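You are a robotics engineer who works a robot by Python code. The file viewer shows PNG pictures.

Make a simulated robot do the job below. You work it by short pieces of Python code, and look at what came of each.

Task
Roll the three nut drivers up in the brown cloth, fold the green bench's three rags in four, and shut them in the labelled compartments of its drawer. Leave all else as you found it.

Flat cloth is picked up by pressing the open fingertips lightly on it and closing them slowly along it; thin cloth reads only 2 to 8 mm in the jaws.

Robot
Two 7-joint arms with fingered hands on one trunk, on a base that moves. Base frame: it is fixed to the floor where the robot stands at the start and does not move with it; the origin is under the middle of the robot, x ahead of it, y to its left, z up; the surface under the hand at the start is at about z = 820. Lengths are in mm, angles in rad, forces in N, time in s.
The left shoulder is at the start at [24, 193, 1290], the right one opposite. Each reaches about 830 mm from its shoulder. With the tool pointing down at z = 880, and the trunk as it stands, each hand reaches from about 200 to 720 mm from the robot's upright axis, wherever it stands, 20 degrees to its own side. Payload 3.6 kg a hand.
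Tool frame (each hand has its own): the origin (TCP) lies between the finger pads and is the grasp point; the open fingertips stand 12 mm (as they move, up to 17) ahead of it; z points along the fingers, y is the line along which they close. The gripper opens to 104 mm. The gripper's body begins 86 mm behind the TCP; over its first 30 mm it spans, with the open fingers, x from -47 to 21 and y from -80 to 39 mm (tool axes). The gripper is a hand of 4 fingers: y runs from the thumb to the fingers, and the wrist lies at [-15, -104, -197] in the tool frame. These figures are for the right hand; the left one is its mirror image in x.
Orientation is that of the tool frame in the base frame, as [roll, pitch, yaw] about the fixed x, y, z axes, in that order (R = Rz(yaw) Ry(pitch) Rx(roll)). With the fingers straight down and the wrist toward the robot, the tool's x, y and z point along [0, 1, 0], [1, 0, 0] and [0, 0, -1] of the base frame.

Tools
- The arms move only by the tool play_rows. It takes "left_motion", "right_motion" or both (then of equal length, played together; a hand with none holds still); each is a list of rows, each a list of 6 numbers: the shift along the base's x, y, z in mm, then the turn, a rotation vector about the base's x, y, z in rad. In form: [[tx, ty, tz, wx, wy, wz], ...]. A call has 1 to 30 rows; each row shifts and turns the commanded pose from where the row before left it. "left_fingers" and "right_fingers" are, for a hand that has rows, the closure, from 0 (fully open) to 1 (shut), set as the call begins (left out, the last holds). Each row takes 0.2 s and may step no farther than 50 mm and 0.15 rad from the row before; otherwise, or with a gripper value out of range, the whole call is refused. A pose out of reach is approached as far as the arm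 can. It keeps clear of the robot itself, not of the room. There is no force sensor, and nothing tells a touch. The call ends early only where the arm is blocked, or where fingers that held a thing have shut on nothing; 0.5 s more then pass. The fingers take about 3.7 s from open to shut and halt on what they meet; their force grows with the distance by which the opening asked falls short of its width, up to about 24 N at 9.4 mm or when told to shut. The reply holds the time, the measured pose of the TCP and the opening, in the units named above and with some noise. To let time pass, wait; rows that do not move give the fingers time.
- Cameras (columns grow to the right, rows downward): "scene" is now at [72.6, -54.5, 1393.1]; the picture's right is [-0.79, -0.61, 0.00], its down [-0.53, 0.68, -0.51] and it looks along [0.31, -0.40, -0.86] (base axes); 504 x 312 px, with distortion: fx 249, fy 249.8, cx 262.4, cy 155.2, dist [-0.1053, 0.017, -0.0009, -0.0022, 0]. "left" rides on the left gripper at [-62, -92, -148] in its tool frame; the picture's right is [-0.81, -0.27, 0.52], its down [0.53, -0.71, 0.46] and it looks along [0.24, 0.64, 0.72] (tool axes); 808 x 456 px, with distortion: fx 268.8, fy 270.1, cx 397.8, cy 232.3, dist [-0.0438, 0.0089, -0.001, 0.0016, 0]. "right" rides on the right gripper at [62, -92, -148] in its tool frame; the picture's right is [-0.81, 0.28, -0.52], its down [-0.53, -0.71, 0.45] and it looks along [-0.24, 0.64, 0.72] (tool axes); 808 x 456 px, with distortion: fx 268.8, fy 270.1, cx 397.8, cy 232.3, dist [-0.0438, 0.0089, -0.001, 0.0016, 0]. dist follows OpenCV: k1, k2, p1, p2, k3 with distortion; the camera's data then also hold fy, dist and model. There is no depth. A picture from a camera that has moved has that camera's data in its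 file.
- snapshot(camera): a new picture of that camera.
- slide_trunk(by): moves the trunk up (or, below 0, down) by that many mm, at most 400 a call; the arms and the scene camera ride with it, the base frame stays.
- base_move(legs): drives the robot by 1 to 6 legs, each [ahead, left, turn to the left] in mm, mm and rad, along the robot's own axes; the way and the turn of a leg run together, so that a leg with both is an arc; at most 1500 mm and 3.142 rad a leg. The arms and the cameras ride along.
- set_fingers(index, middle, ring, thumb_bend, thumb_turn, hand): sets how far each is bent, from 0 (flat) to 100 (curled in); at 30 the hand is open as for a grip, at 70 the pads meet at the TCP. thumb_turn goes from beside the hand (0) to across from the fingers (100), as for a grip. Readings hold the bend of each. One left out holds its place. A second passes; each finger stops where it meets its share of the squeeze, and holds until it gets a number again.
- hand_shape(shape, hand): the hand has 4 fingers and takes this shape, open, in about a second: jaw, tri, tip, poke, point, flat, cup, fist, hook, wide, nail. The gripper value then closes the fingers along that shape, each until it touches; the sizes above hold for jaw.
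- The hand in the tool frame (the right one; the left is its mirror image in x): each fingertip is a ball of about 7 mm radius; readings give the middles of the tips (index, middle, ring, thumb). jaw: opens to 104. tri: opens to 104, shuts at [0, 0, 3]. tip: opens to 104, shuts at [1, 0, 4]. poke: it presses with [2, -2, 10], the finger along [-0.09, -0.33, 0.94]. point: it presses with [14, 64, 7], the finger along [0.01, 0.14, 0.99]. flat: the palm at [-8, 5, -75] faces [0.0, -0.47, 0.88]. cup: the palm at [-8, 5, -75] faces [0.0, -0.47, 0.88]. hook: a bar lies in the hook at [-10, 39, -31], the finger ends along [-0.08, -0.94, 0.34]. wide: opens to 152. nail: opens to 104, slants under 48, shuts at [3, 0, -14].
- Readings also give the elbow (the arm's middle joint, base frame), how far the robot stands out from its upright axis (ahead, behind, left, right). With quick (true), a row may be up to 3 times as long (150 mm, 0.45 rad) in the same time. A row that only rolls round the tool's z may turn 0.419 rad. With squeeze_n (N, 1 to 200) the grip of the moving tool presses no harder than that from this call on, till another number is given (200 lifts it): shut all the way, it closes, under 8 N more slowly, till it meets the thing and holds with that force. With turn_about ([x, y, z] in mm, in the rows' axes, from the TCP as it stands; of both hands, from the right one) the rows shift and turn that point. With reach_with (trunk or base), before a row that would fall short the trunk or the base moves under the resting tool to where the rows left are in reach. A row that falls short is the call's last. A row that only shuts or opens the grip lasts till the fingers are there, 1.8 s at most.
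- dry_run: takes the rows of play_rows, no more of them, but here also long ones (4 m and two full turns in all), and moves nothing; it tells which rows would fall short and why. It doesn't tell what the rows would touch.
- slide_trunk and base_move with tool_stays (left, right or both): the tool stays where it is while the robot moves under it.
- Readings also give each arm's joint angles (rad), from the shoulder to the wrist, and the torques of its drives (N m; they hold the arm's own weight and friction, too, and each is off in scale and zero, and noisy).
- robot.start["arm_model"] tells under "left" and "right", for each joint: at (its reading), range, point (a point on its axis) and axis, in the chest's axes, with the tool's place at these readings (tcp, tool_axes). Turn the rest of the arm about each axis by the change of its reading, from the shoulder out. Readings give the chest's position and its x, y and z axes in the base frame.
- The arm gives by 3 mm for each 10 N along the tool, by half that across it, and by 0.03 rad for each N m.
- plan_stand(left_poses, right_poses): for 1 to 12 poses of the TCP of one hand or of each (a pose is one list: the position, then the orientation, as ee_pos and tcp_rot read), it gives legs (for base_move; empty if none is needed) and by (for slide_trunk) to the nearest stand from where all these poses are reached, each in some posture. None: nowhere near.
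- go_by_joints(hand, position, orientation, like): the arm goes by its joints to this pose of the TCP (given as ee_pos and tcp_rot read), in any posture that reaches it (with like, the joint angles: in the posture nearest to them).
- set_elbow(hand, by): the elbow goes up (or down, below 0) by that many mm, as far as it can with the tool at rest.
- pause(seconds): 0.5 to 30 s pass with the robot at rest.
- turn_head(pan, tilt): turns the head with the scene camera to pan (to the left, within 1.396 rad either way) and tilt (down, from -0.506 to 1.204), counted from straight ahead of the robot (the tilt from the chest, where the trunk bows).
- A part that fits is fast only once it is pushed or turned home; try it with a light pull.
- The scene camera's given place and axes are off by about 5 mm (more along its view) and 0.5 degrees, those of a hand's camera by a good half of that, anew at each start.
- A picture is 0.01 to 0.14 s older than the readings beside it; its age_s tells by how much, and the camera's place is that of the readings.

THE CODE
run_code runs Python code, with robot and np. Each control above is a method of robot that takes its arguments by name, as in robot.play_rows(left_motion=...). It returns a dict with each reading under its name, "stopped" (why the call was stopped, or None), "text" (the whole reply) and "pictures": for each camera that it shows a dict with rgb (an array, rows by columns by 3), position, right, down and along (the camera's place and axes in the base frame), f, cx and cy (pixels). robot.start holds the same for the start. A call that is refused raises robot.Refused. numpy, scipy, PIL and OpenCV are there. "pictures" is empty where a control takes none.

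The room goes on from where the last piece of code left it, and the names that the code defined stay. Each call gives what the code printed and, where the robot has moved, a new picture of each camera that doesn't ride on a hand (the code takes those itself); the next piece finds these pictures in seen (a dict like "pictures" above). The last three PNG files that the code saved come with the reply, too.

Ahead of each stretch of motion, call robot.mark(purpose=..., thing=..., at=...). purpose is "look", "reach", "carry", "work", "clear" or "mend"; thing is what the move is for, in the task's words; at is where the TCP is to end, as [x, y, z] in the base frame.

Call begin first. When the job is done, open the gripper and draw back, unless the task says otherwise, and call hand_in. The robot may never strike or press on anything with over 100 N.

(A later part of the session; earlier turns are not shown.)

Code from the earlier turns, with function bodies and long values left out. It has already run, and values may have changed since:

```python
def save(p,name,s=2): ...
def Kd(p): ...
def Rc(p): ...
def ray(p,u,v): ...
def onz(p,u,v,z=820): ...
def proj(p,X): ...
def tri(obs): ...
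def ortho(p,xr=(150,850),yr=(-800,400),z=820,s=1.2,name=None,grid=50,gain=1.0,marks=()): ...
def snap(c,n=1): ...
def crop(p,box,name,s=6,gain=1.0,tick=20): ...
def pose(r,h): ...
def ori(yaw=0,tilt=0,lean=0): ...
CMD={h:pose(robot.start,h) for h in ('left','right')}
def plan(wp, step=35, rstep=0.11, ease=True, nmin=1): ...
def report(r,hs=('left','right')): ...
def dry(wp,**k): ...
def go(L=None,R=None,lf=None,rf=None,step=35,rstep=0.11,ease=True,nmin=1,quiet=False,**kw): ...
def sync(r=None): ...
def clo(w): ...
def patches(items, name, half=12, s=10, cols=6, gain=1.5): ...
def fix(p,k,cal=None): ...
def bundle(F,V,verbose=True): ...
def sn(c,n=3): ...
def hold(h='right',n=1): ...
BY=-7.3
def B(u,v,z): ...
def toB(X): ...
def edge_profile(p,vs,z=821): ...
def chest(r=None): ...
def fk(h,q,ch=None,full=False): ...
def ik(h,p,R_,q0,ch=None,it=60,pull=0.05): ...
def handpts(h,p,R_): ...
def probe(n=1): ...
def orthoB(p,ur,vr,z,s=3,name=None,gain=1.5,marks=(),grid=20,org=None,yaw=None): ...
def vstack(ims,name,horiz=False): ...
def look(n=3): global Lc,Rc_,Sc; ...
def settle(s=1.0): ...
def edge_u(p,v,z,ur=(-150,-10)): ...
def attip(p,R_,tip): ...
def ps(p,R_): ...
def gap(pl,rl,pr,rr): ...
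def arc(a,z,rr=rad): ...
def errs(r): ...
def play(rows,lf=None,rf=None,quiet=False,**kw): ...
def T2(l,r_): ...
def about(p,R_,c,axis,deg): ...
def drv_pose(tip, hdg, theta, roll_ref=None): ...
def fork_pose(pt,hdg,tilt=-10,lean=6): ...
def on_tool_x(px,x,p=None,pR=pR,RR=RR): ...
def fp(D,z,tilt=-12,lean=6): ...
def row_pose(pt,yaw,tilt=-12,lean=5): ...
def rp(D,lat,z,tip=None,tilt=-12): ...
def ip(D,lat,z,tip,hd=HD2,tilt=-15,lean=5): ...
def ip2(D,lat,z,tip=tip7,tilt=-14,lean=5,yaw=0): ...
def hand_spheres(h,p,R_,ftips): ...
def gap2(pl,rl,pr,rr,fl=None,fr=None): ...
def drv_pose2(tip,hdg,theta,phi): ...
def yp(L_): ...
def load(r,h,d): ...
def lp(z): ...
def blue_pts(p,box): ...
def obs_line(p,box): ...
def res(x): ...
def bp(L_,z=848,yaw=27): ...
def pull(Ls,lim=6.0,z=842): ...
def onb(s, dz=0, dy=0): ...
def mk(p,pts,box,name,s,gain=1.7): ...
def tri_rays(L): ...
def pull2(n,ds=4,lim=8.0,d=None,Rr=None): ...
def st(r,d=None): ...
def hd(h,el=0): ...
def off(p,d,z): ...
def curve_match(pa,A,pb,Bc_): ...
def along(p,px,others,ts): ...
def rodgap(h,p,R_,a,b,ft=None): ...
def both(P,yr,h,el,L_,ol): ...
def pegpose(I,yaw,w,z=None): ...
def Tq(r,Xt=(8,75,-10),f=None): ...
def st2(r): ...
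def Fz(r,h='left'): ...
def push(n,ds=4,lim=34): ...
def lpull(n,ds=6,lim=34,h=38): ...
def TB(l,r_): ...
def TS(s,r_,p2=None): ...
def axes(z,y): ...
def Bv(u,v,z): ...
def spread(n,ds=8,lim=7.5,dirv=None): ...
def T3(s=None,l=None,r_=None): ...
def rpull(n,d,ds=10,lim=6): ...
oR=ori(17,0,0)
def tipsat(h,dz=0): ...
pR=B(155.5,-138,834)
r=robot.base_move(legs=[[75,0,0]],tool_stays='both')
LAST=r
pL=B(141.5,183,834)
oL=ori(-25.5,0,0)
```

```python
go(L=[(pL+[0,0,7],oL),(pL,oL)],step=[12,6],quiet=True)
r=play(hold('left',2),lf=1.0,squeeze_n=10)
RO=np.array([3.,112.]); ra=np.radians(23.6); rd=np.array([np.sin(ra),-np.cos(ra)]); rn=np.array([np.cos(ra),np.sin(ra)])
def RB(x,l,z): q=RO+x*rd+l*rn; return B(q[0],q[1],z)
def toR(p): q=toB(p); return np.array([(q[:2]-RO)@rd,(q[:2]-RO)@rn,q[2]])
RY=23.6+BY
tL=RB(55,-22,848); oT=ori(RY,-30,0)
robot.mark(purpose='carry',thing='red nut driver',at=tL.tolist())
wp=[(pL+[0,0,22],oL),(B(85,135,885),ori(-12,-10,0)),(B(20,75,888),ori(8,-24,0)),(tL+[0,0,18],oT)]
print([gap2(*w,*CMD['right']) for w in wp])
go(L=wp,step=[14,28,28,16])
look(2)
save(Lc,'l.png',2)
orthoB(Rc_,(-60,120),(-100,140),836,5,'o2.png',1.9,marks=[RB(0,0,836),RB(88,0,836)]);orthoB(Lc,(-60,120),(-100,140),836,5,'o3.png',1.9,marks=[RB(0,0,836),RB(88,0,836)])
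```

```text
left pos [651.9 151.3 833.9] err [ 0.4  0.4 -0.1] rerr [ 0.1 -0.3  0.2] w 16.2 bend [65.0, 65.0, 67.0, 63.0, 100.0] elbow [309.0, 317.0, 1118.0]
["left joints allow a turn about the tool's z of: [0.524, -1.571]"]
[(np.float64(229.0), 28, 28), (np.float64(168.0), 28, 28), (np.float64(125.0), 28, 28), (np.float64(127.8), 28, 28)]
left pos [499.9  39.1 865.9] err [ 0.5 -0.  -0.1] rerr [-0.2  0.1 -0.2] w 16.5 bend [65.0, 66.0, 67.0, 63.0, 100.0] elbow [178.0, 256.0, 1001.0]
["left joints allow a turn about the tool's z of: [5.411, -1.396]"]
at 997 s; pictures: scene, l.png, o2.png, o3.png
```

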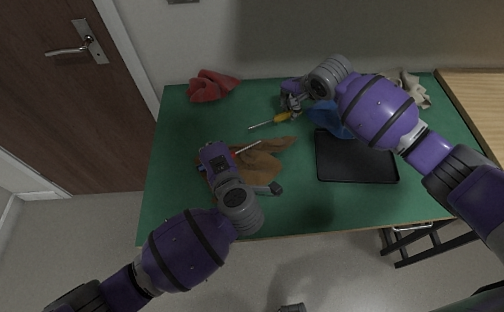

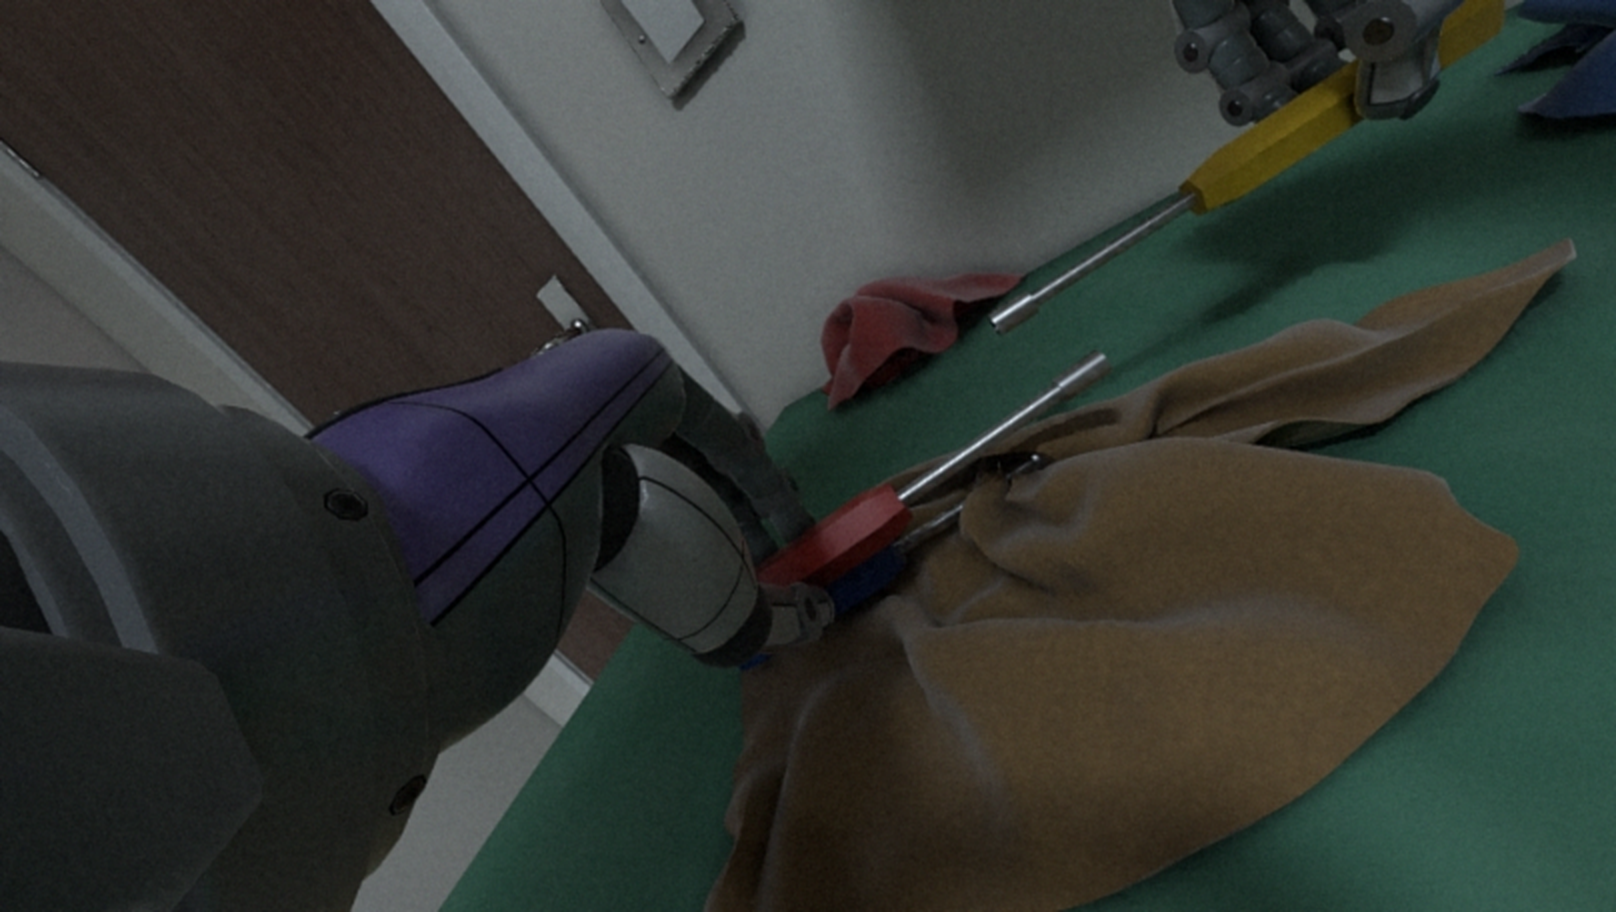

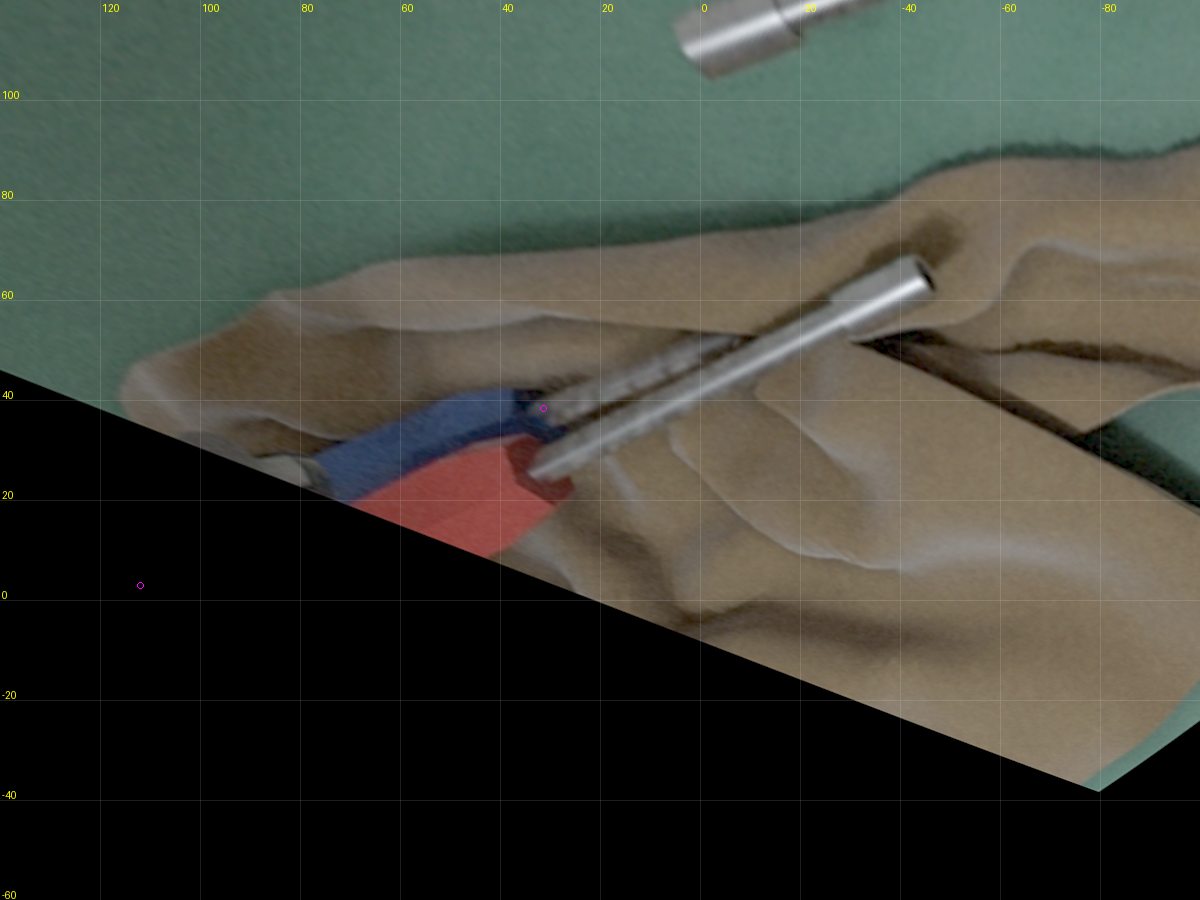

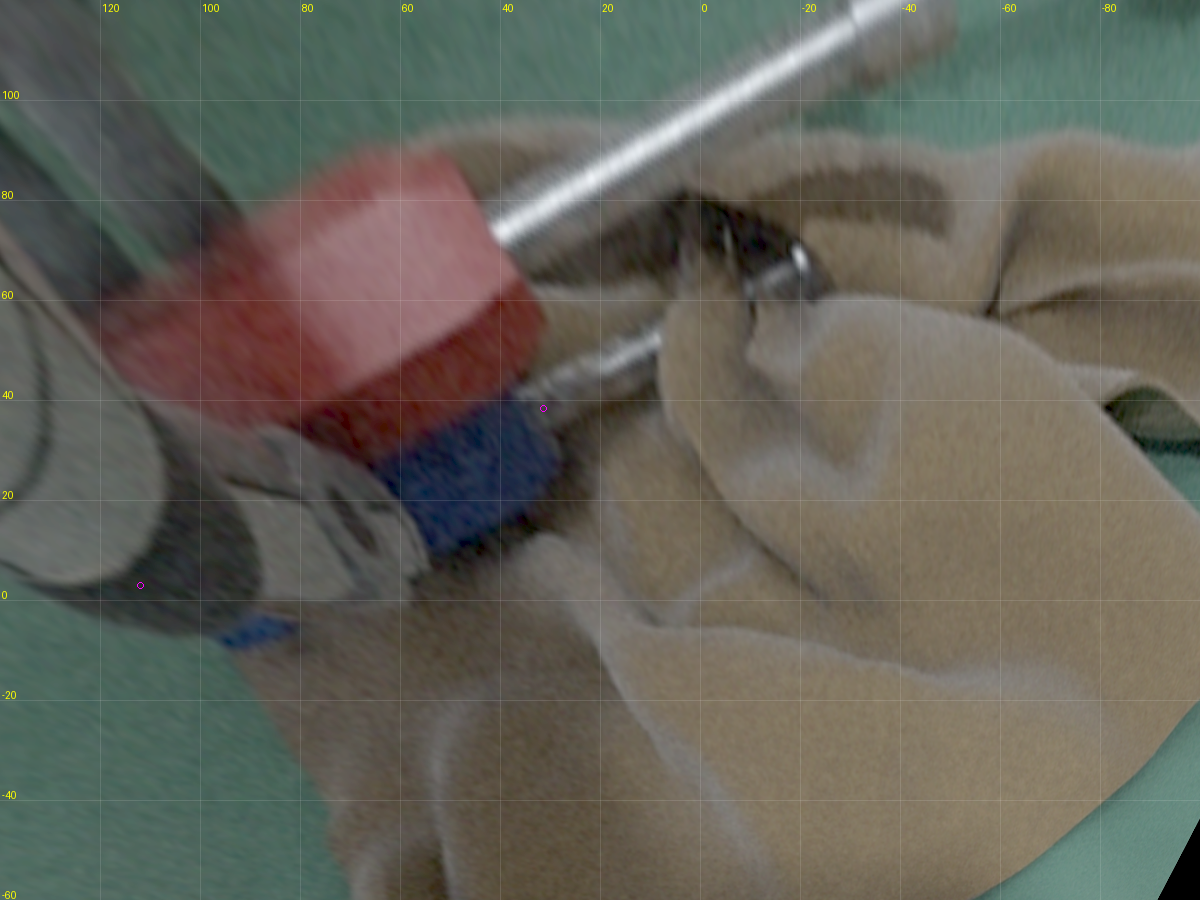

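```python
oT=ori(RY-5,-30,0); tL=RB(55,-23,847.5)
go(L=[(tL+[0,0,7],oT),(tL,oT)],step=[8,4])
look(1); a=crop(Lc,(340,140,640,380),'l.png',4,1.9)
play(hold('left',2),lf=clo(30),squeeze_n=10,quiet=True)
robot.mark(purpose='clear',thing='red nut driver',at=RB(10,-90,895).tolist())
go(L=[(RB(54,-27,868),oT),(RB(30,-55,895),ori(RY-12,-22,0)),(RB(-15,-85,905),ori(-20,-10,0))],step=[10,25,28])
look(2)
orthoB(Sc,(-160,220),(-220,260),833,3,'o1.png',1.5); save(Lc,'l2.png',2)
```

```text
left pos [498.9  39.  847.5] err [0.4 0.1 0. ] rerr [-0.1  0.1 -0.2] w 16.5 bend [65.0, 66.0, 67.0, 63.0, 100.0] elbow [175.0, 271.0, 1003.0]
["left joints allow a turn about the tool's z of: [2.094, -1.396]"]
left pos [420.4  88.8 905.7] err [1.1 0.1 0.7] rerr [ 0.1 -0.2  0. ] w 29.4 bend [59.0, 59.0, 58.0, 58.0, 100.0] elbow [175.0, 412.0, 1089.0]
["left joints allow a turn about the tool's z of: [4.887, -1.571]"]
at 1002 s; pictures: scene, l.png, o1.png, l2.png
```

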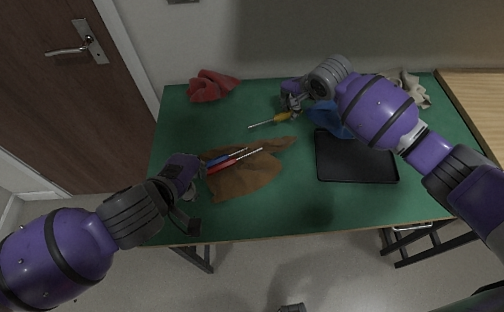

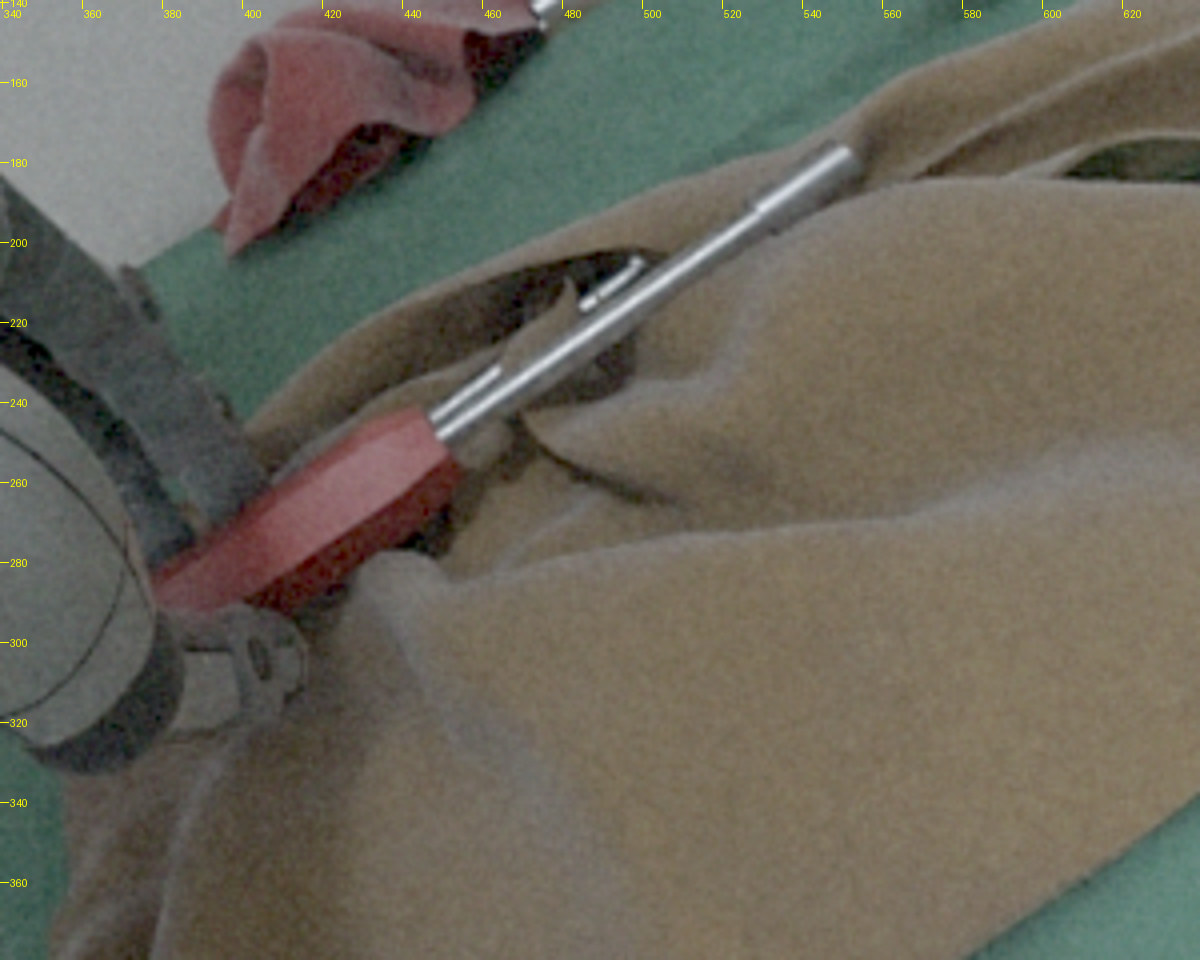

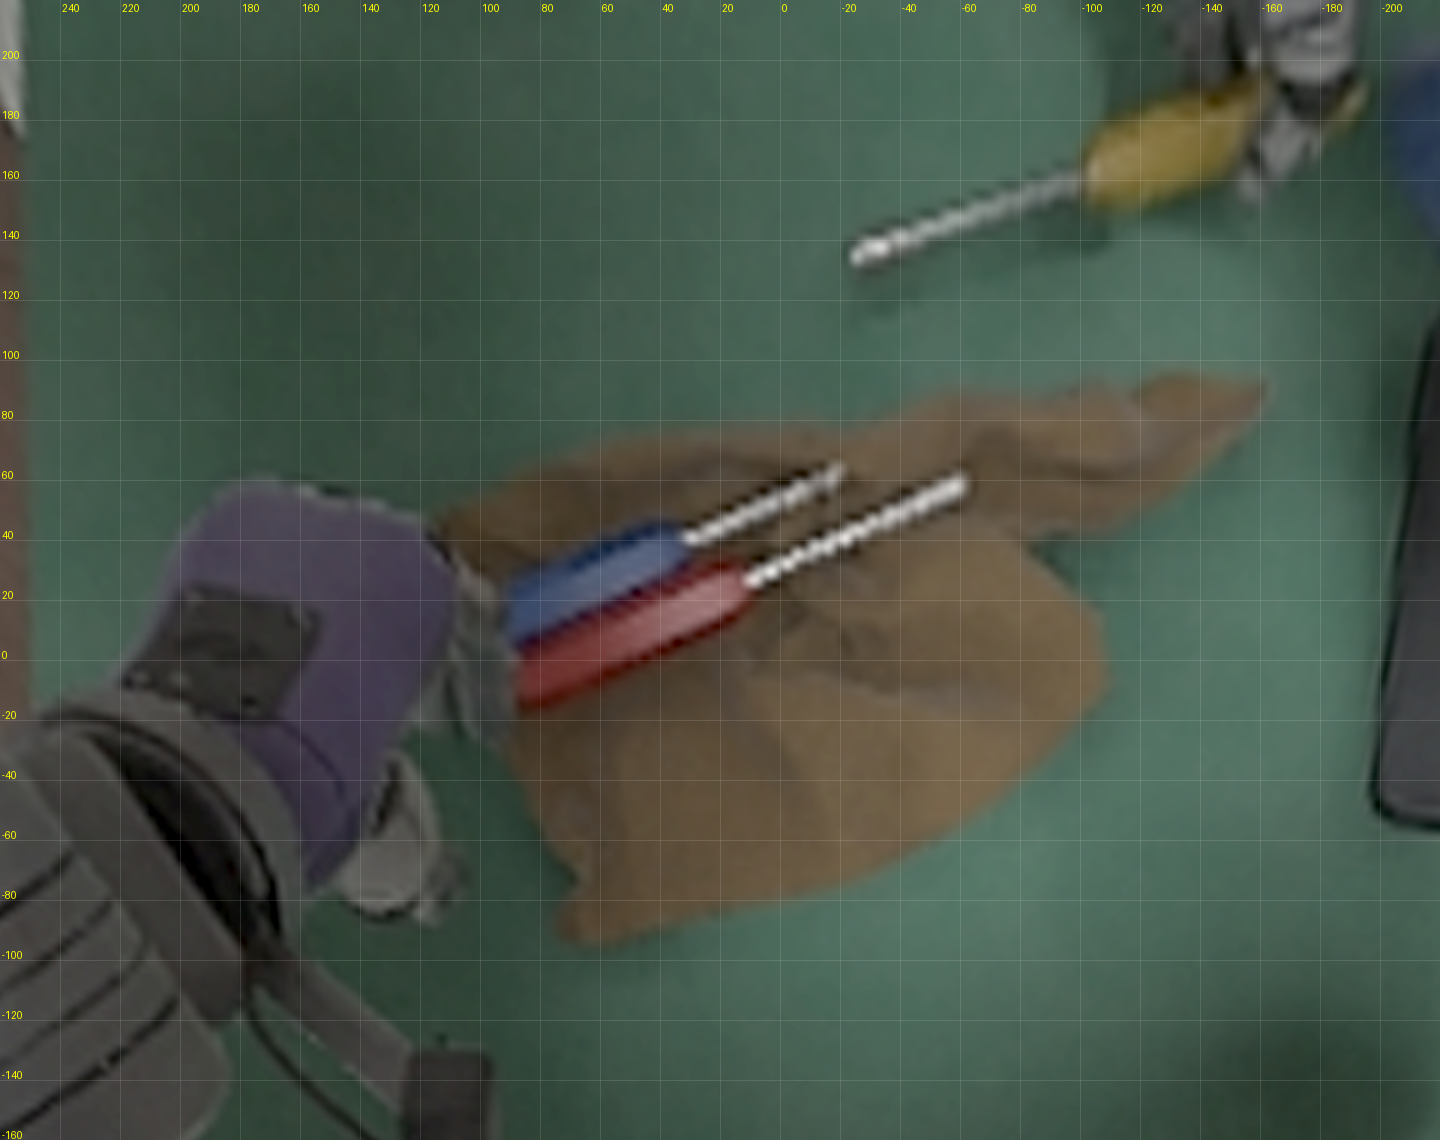

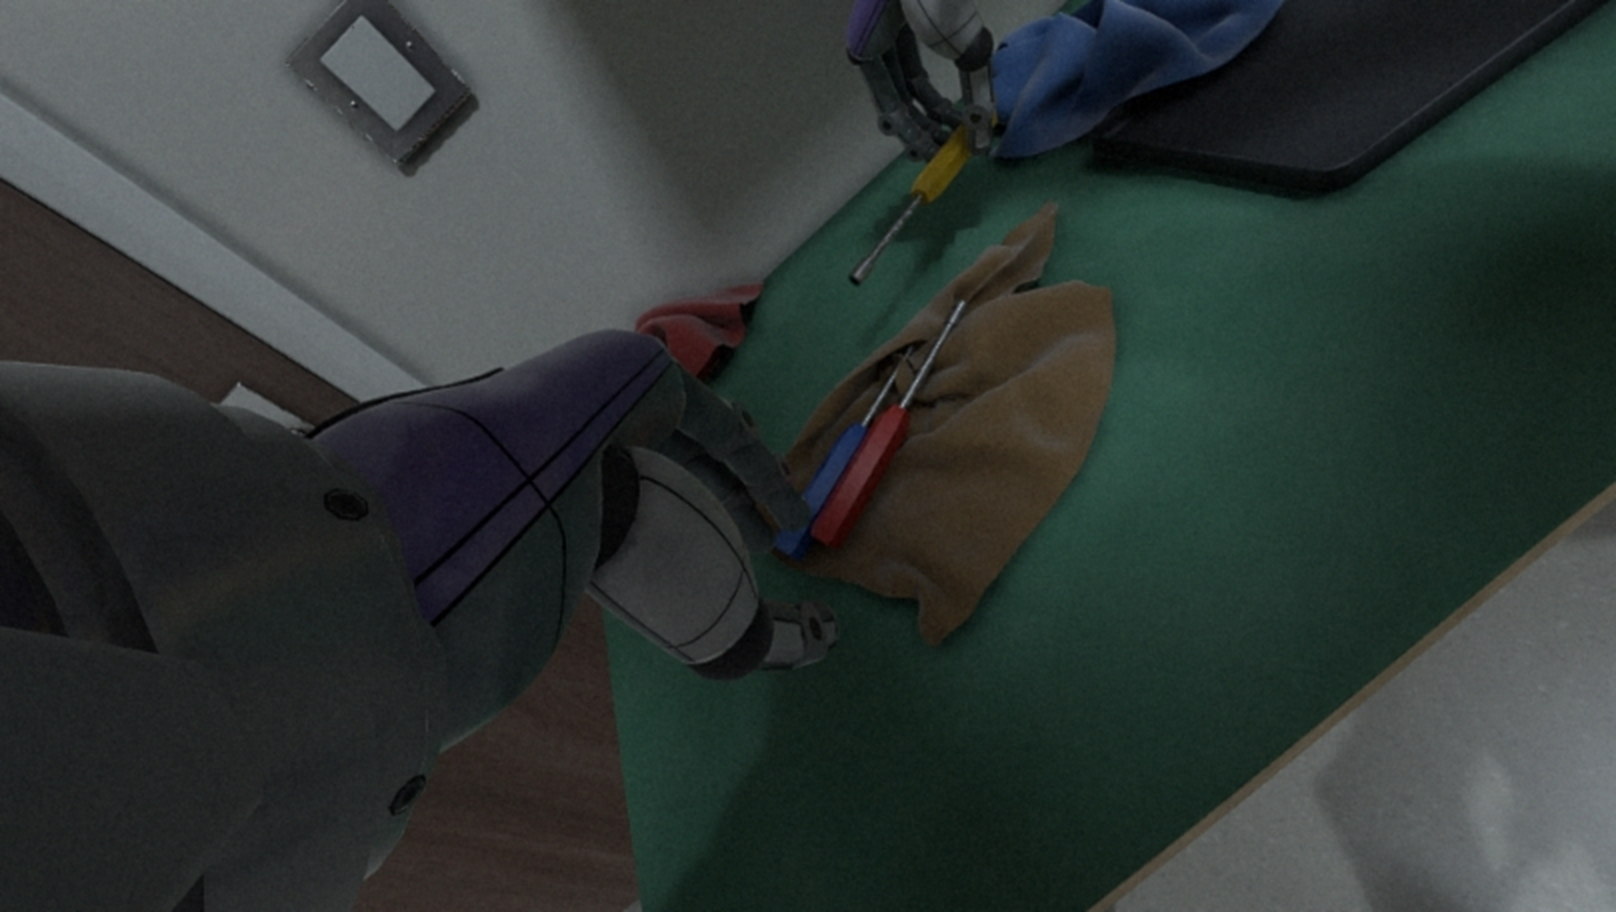

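```python
tR=RB(141,-9,858); oY=ori(RY,0,0)
wp=[(B(95,-85,895),ori(15,0,0)),(tR+[0,0,20],oY)]
print([gap2(*CMD['left'],*w) for w in wp+[(tR,oY)]])
robot.mark(purpose='carry',thing='yellow nut driver',at=tR.tolist())
go(R=wp,step=[26,18])
look(2)
save(Lc,'l.png',2); save(Rc_,'r.png',2)
```

```text
[(np.float64(126.7), 15, 28), (np.float64(52.5), 15, 28), (np.float64(48.9), 15, 28)]
right pos [536.7 -39.2 878.1] err [0.7 0.5 0.1] rerr [ 0.3 -0.  -0. ] w 15.4 bend [65.0, 65.0, 66.0, 63.0, 100.0] elbow [238.0, -287.0, 1038.0]
["right joints allow a turn about the tool's z of: [2.094, -2.269]"]
at 1004 s; pictures: scene, l.png, r.png
```

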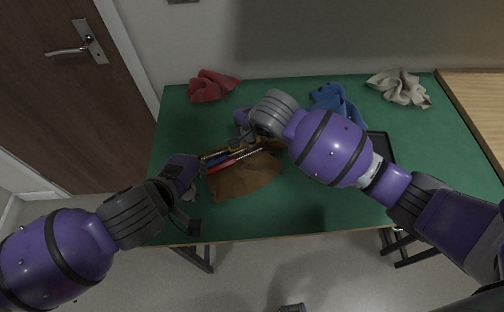

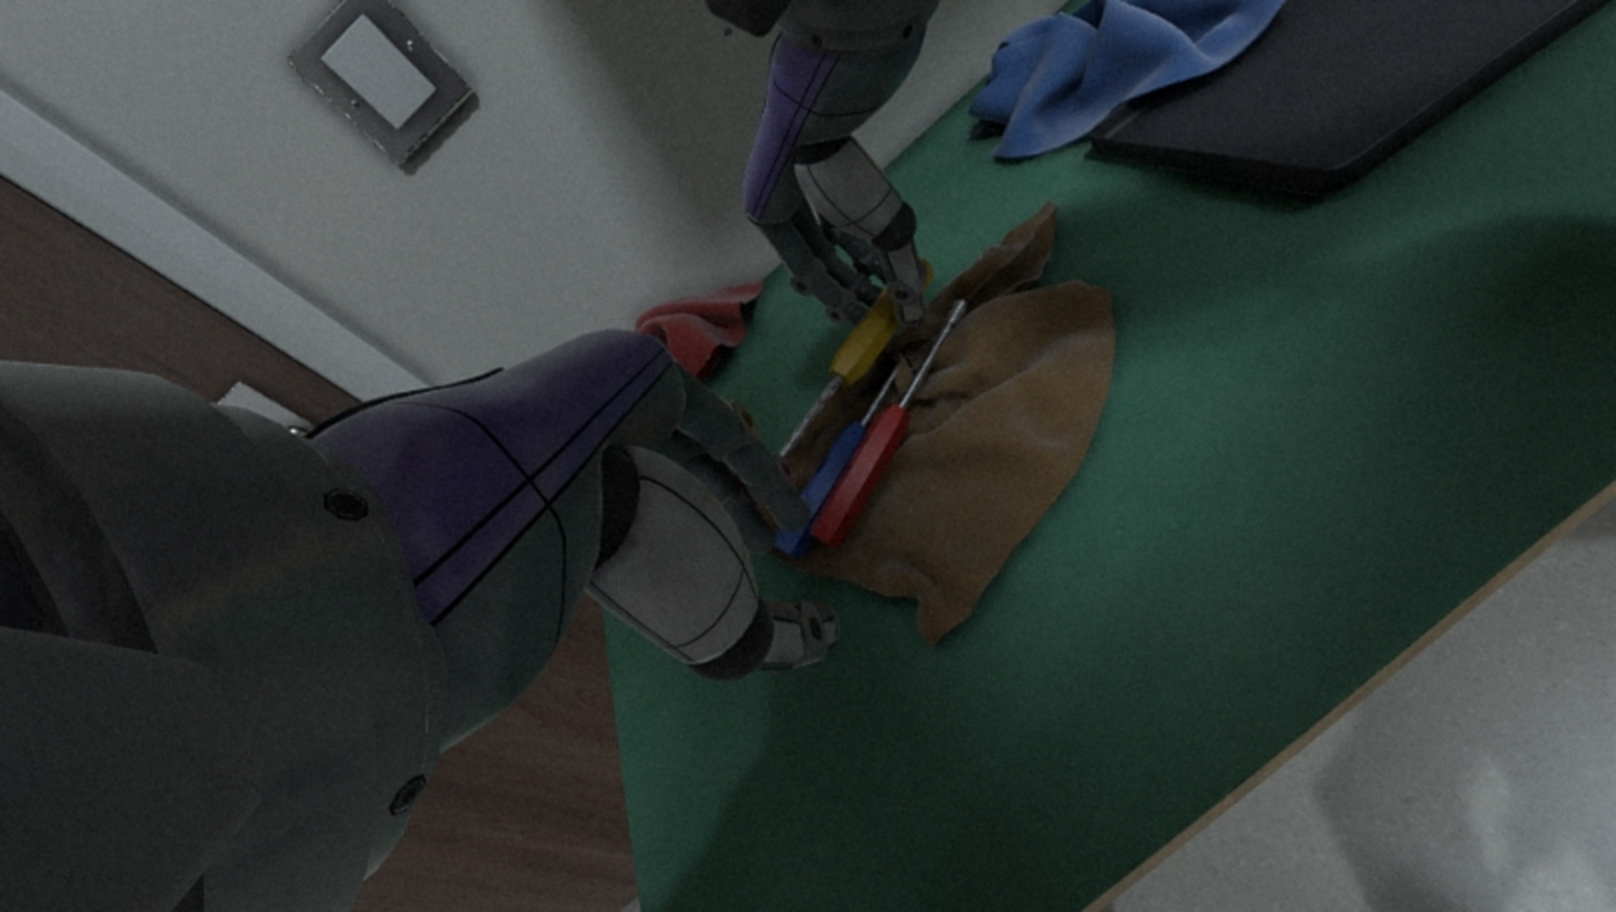

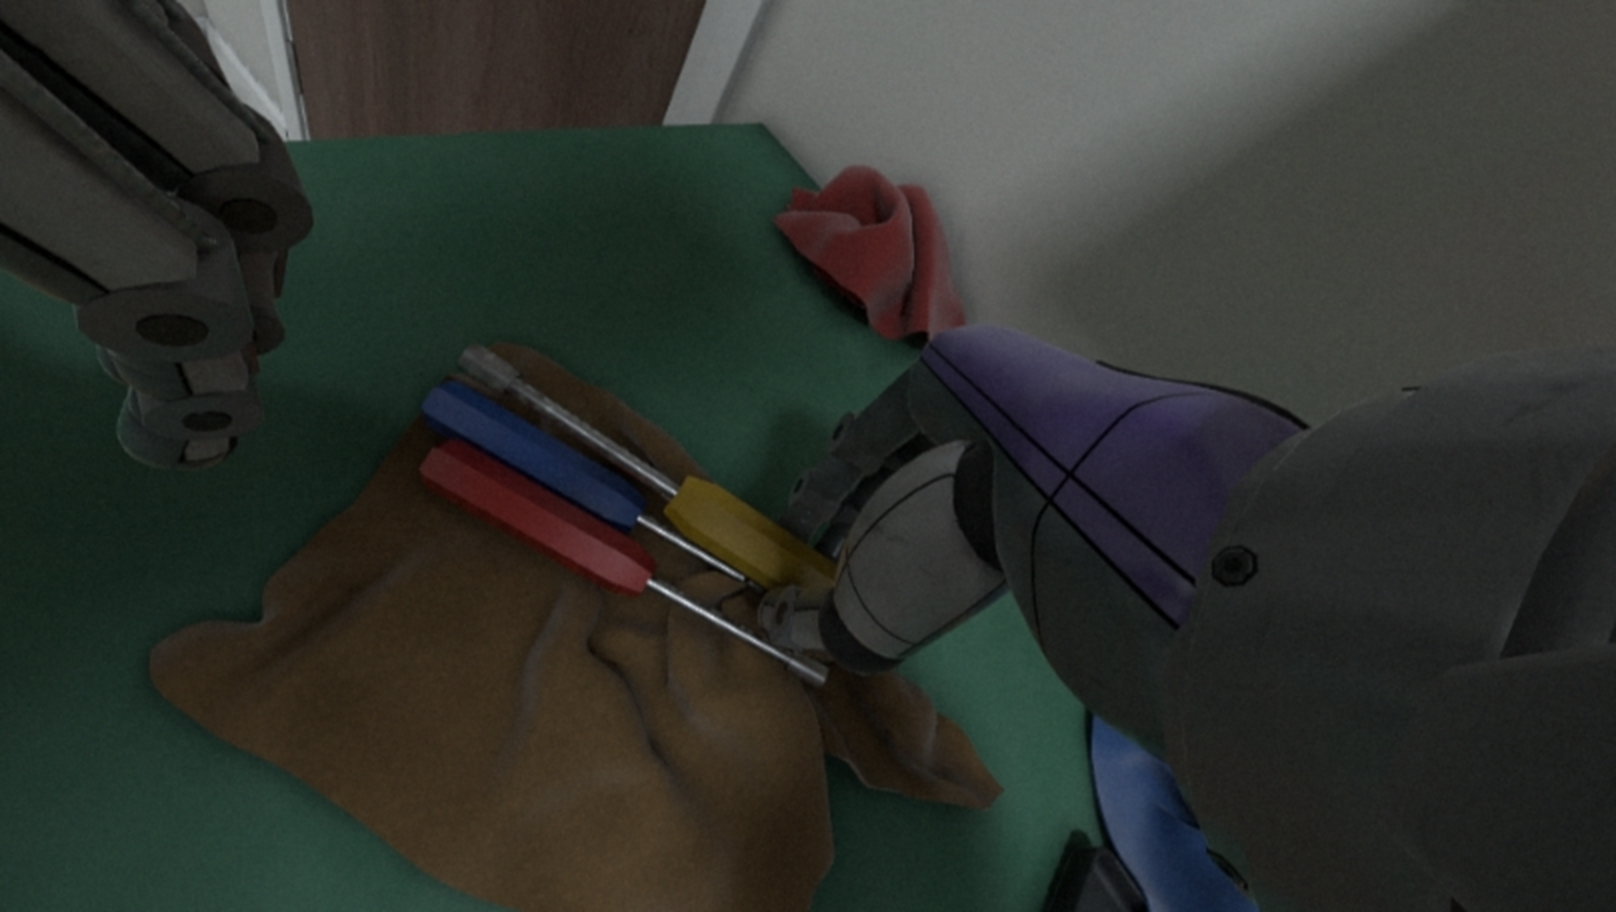

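```python
def TR(l,r_):
    X,e=tri([(Lc,*l),(Rc_,*r_)]); return toR(X).round(1),np.round(e,1)
print('red tip',TR((480,151),(411,338)),'red sh',TR((451.5,203.5),(324.5,290.5)),'red butt',TR((412,269),(214,232)))
print('blue sh',TR((432,212.5),(319,260)),'blue butt',TR((393,275),(216,199)))
print('yel sh',TR((419.5,188.5),(338,246.5)))
P=onz(Rc_,232,179,870); print('yel tip if z870',toR(P).round(1), toR(onz(Rc_,232,179,866)).round(1))
print(toR(CMD['right'][0]))
```

```text
red tip (array([175.3, -27.3, 848.4]), array([0.6, 0.6])) red sh (array([102.8, -23.6, 838.8]), array([0.6, 0.6])) red butt (array([ 17.5, -22.8, 834.2]), array([0.4, 0.4]))
blue sh (array([ 88. ,  -3.1, 836.9]), array([0.1, 0.1])) blue butt (array([ 2.600e+00, -6.000e-01,  8.326e+02]), array([0.5, 0.5]))
yel sh (array([ 92. ,  -7.4, 874.8]), array([0.3, 0.3]))
yel tip if z870 [ 14.4  -2.5 870. ] [ 12.8   0.  866. ]
[141.  -9. 878.]
at 1004 s; pictures: none, as the robot has not moved
```

```python
tR=RB(146,-14,855); oY=ori(RY+2.5,0,-2.5)
go(R=[(tR+[0,0,9],oY),(tR,oY)],step=[8,4])
look(1); crop(Rc_,(180,140,480,380),'r0.png',4,1.9)
play(hold('right',2),rf=clo(30),squeeze_n=10,quiet=True)
robot.mark(purpose='clear',thing='yellow nut driver',at=RB(190,-70,900).tolist())
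go(R=[(RB(147,-14,878),oY),(RB(175,-45,902),ori(RY+10,0,0)),(RB(195,-75,900),ori(RY+20,0,0))],step=[10,24,24])
look(2)
orthoB(Sc,(-160,220),(-220,260),833,3,'o1.png',1.5); save(Rc_,'r.png',2)
```

```text
right pos [532.9 -45.8 855.4] err [0.3 0.1 0.4] rerr [ 0.3  0.  -0.2] w 15.1 bend [65.0, 65.0, 66.0, 63.0, 100.0] elbow [231.0, -290.0, 1036.0]
["right joints allow a turn about the tool's z of: [2.269, -2.094]"]
right pos [ 487.6 -110.7  900.5] err [-0.3 -0.6  0.5] rerr [-0.1 -0.2  0.2] w 29.7 bend [59.0, 58.0, 58.0, 58.0, 100.0] elbow [205.0, -386.0, 1079.0]
["right joints allow a turn about the tool's z of: [2.094, -3.316]"]
at 1009 s; pictures: scene, r0.png, o1.png, r.png
```

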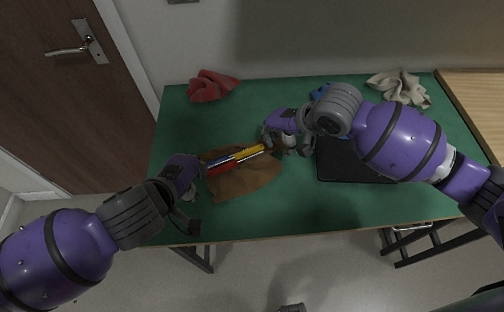

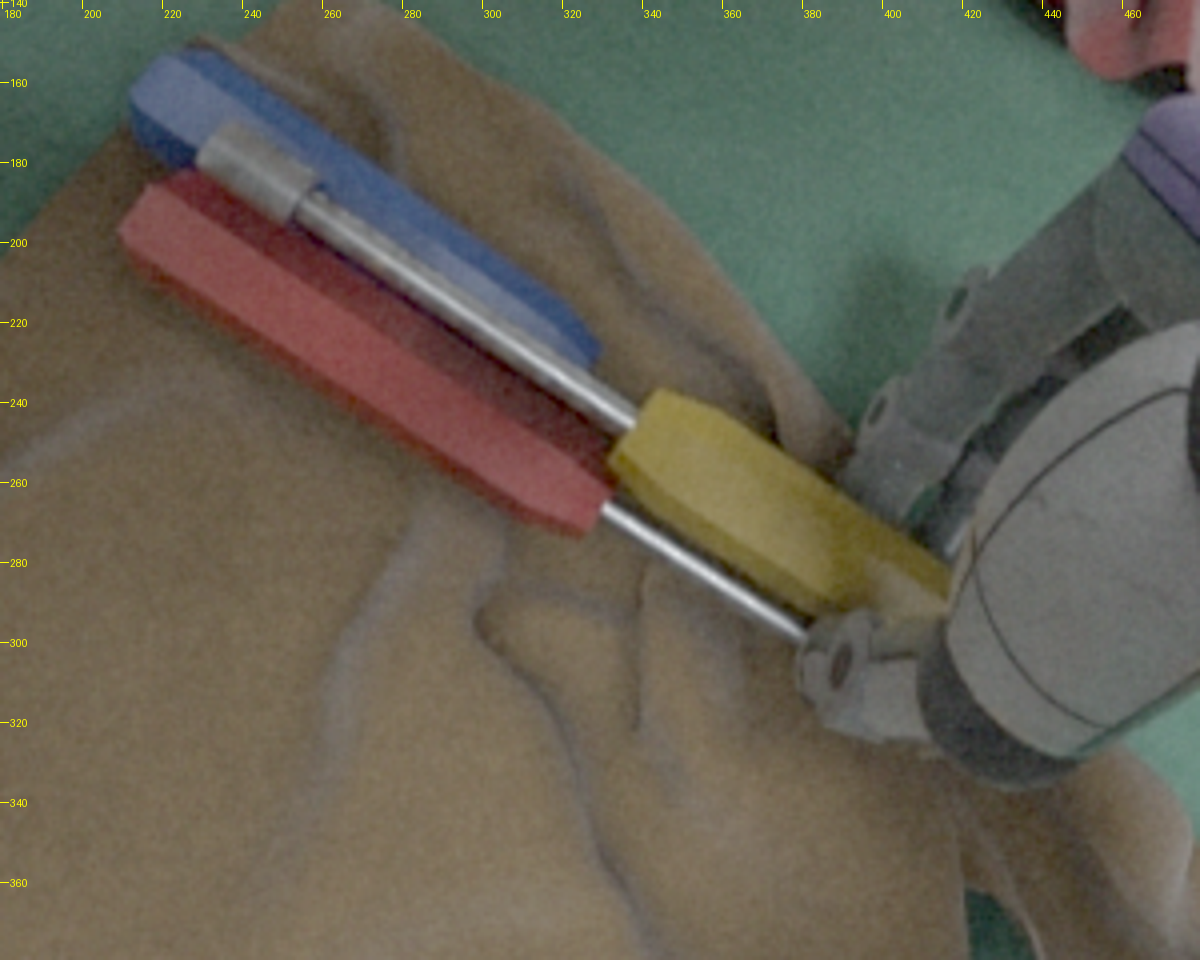

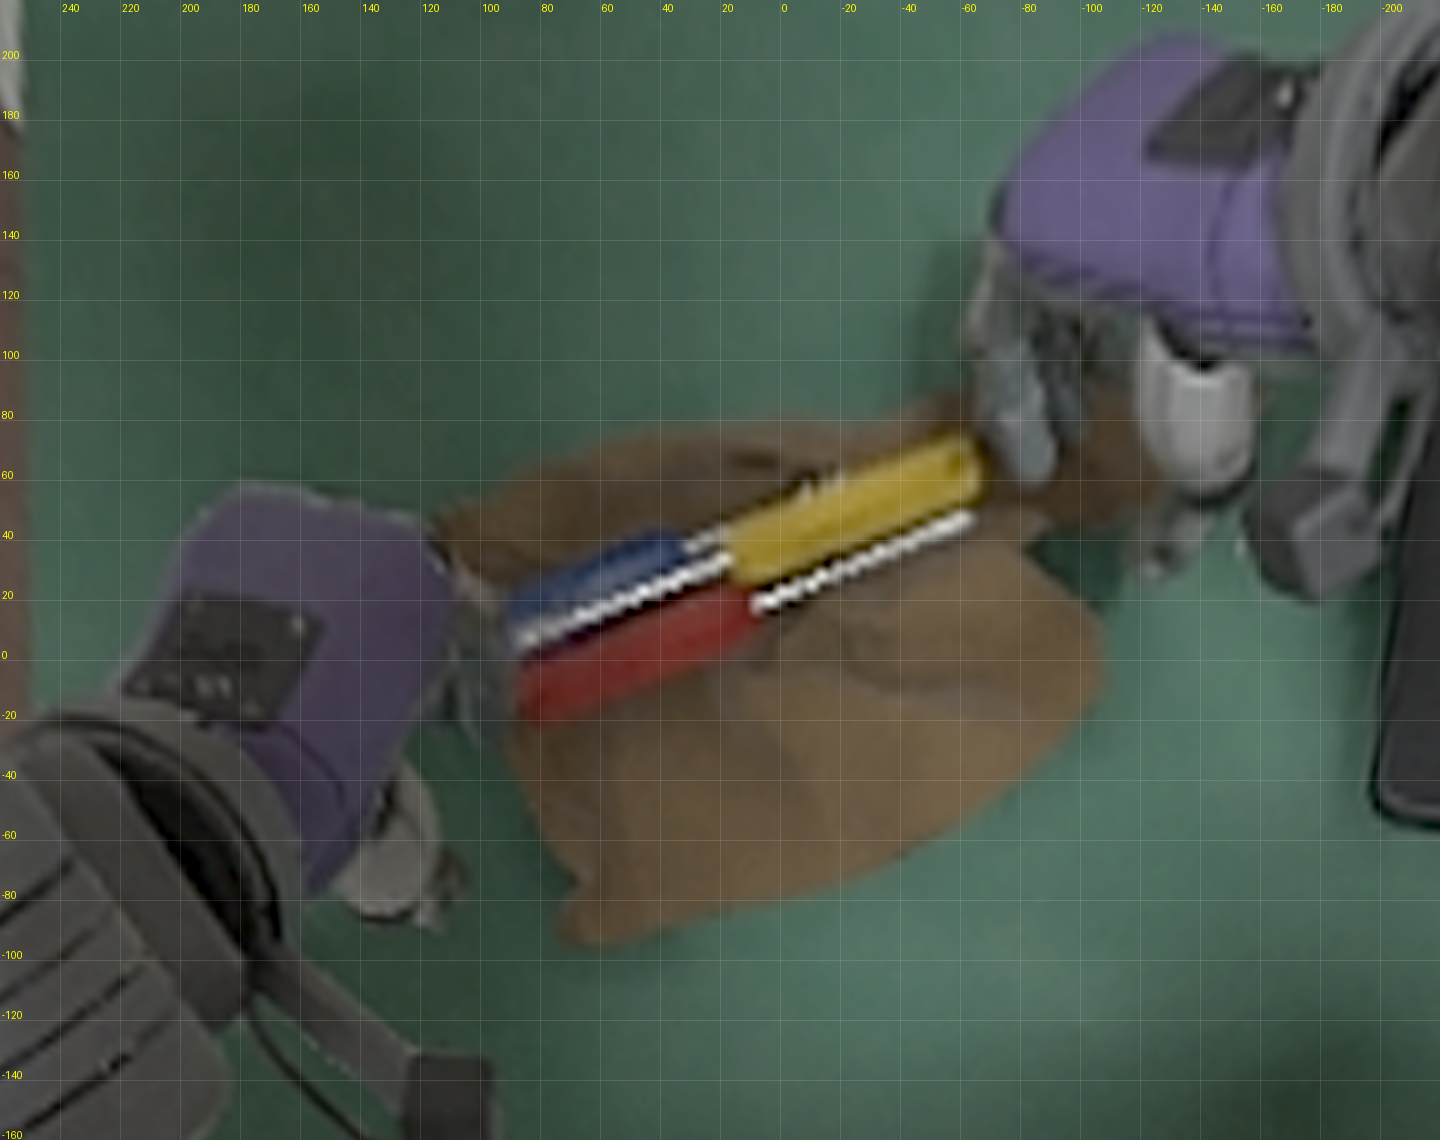

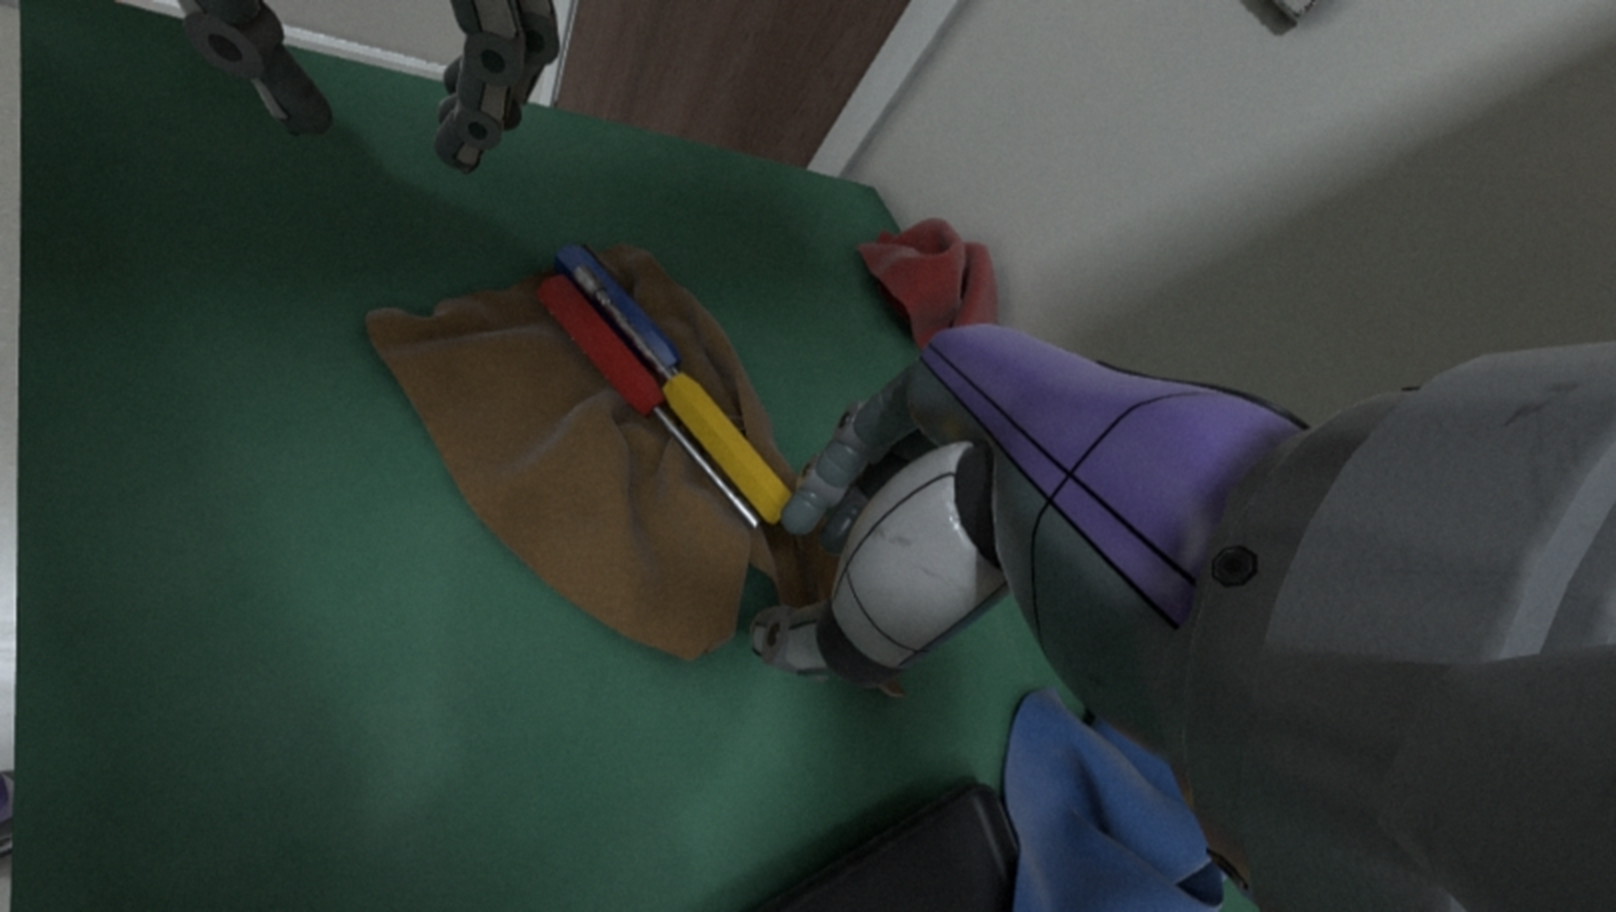

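```python
wp=[(B(30,130,915),ori(-45,-5,0)),(B(140,85,890),ori(-80,0,0))]
print([gap2(*w,*CMD['right']) for w in wp])
dry({'left':wp})
robot.mark(purpose='reach',thing='brown cloth',at=B(80,60,835).tolist())
go(L=wp,lf=clo(44),step=30)
look(3)
save(Lc,'l.png',2)
```

```text
[(np.float64(154.4), 2, 2), (np.float64(139.9), 2, 7)]
dry 12 every row is in reach
left fingertips at the last pose, as now bent (base frame): [[636.0, 31.0, 887.0], [652.0, 34.0, 887.0], [668.0, 36.0, 891.0], [634.0, 77.0, 888.0]]
left pos [638.2  53.3 890.5] err [ 0.6 -0.6  0.5] rerr [-0.1 -0.2 -0.2] w 42.6 bend [53.0, 53.0, 53.0, 54.0, 100.0] elbow [364.0, 225.0, 1166.0]
["left joints allow a turn about the tool's z of: [0.0, -2.618]"]
at 1012 s; pictures: scene, l.png
```

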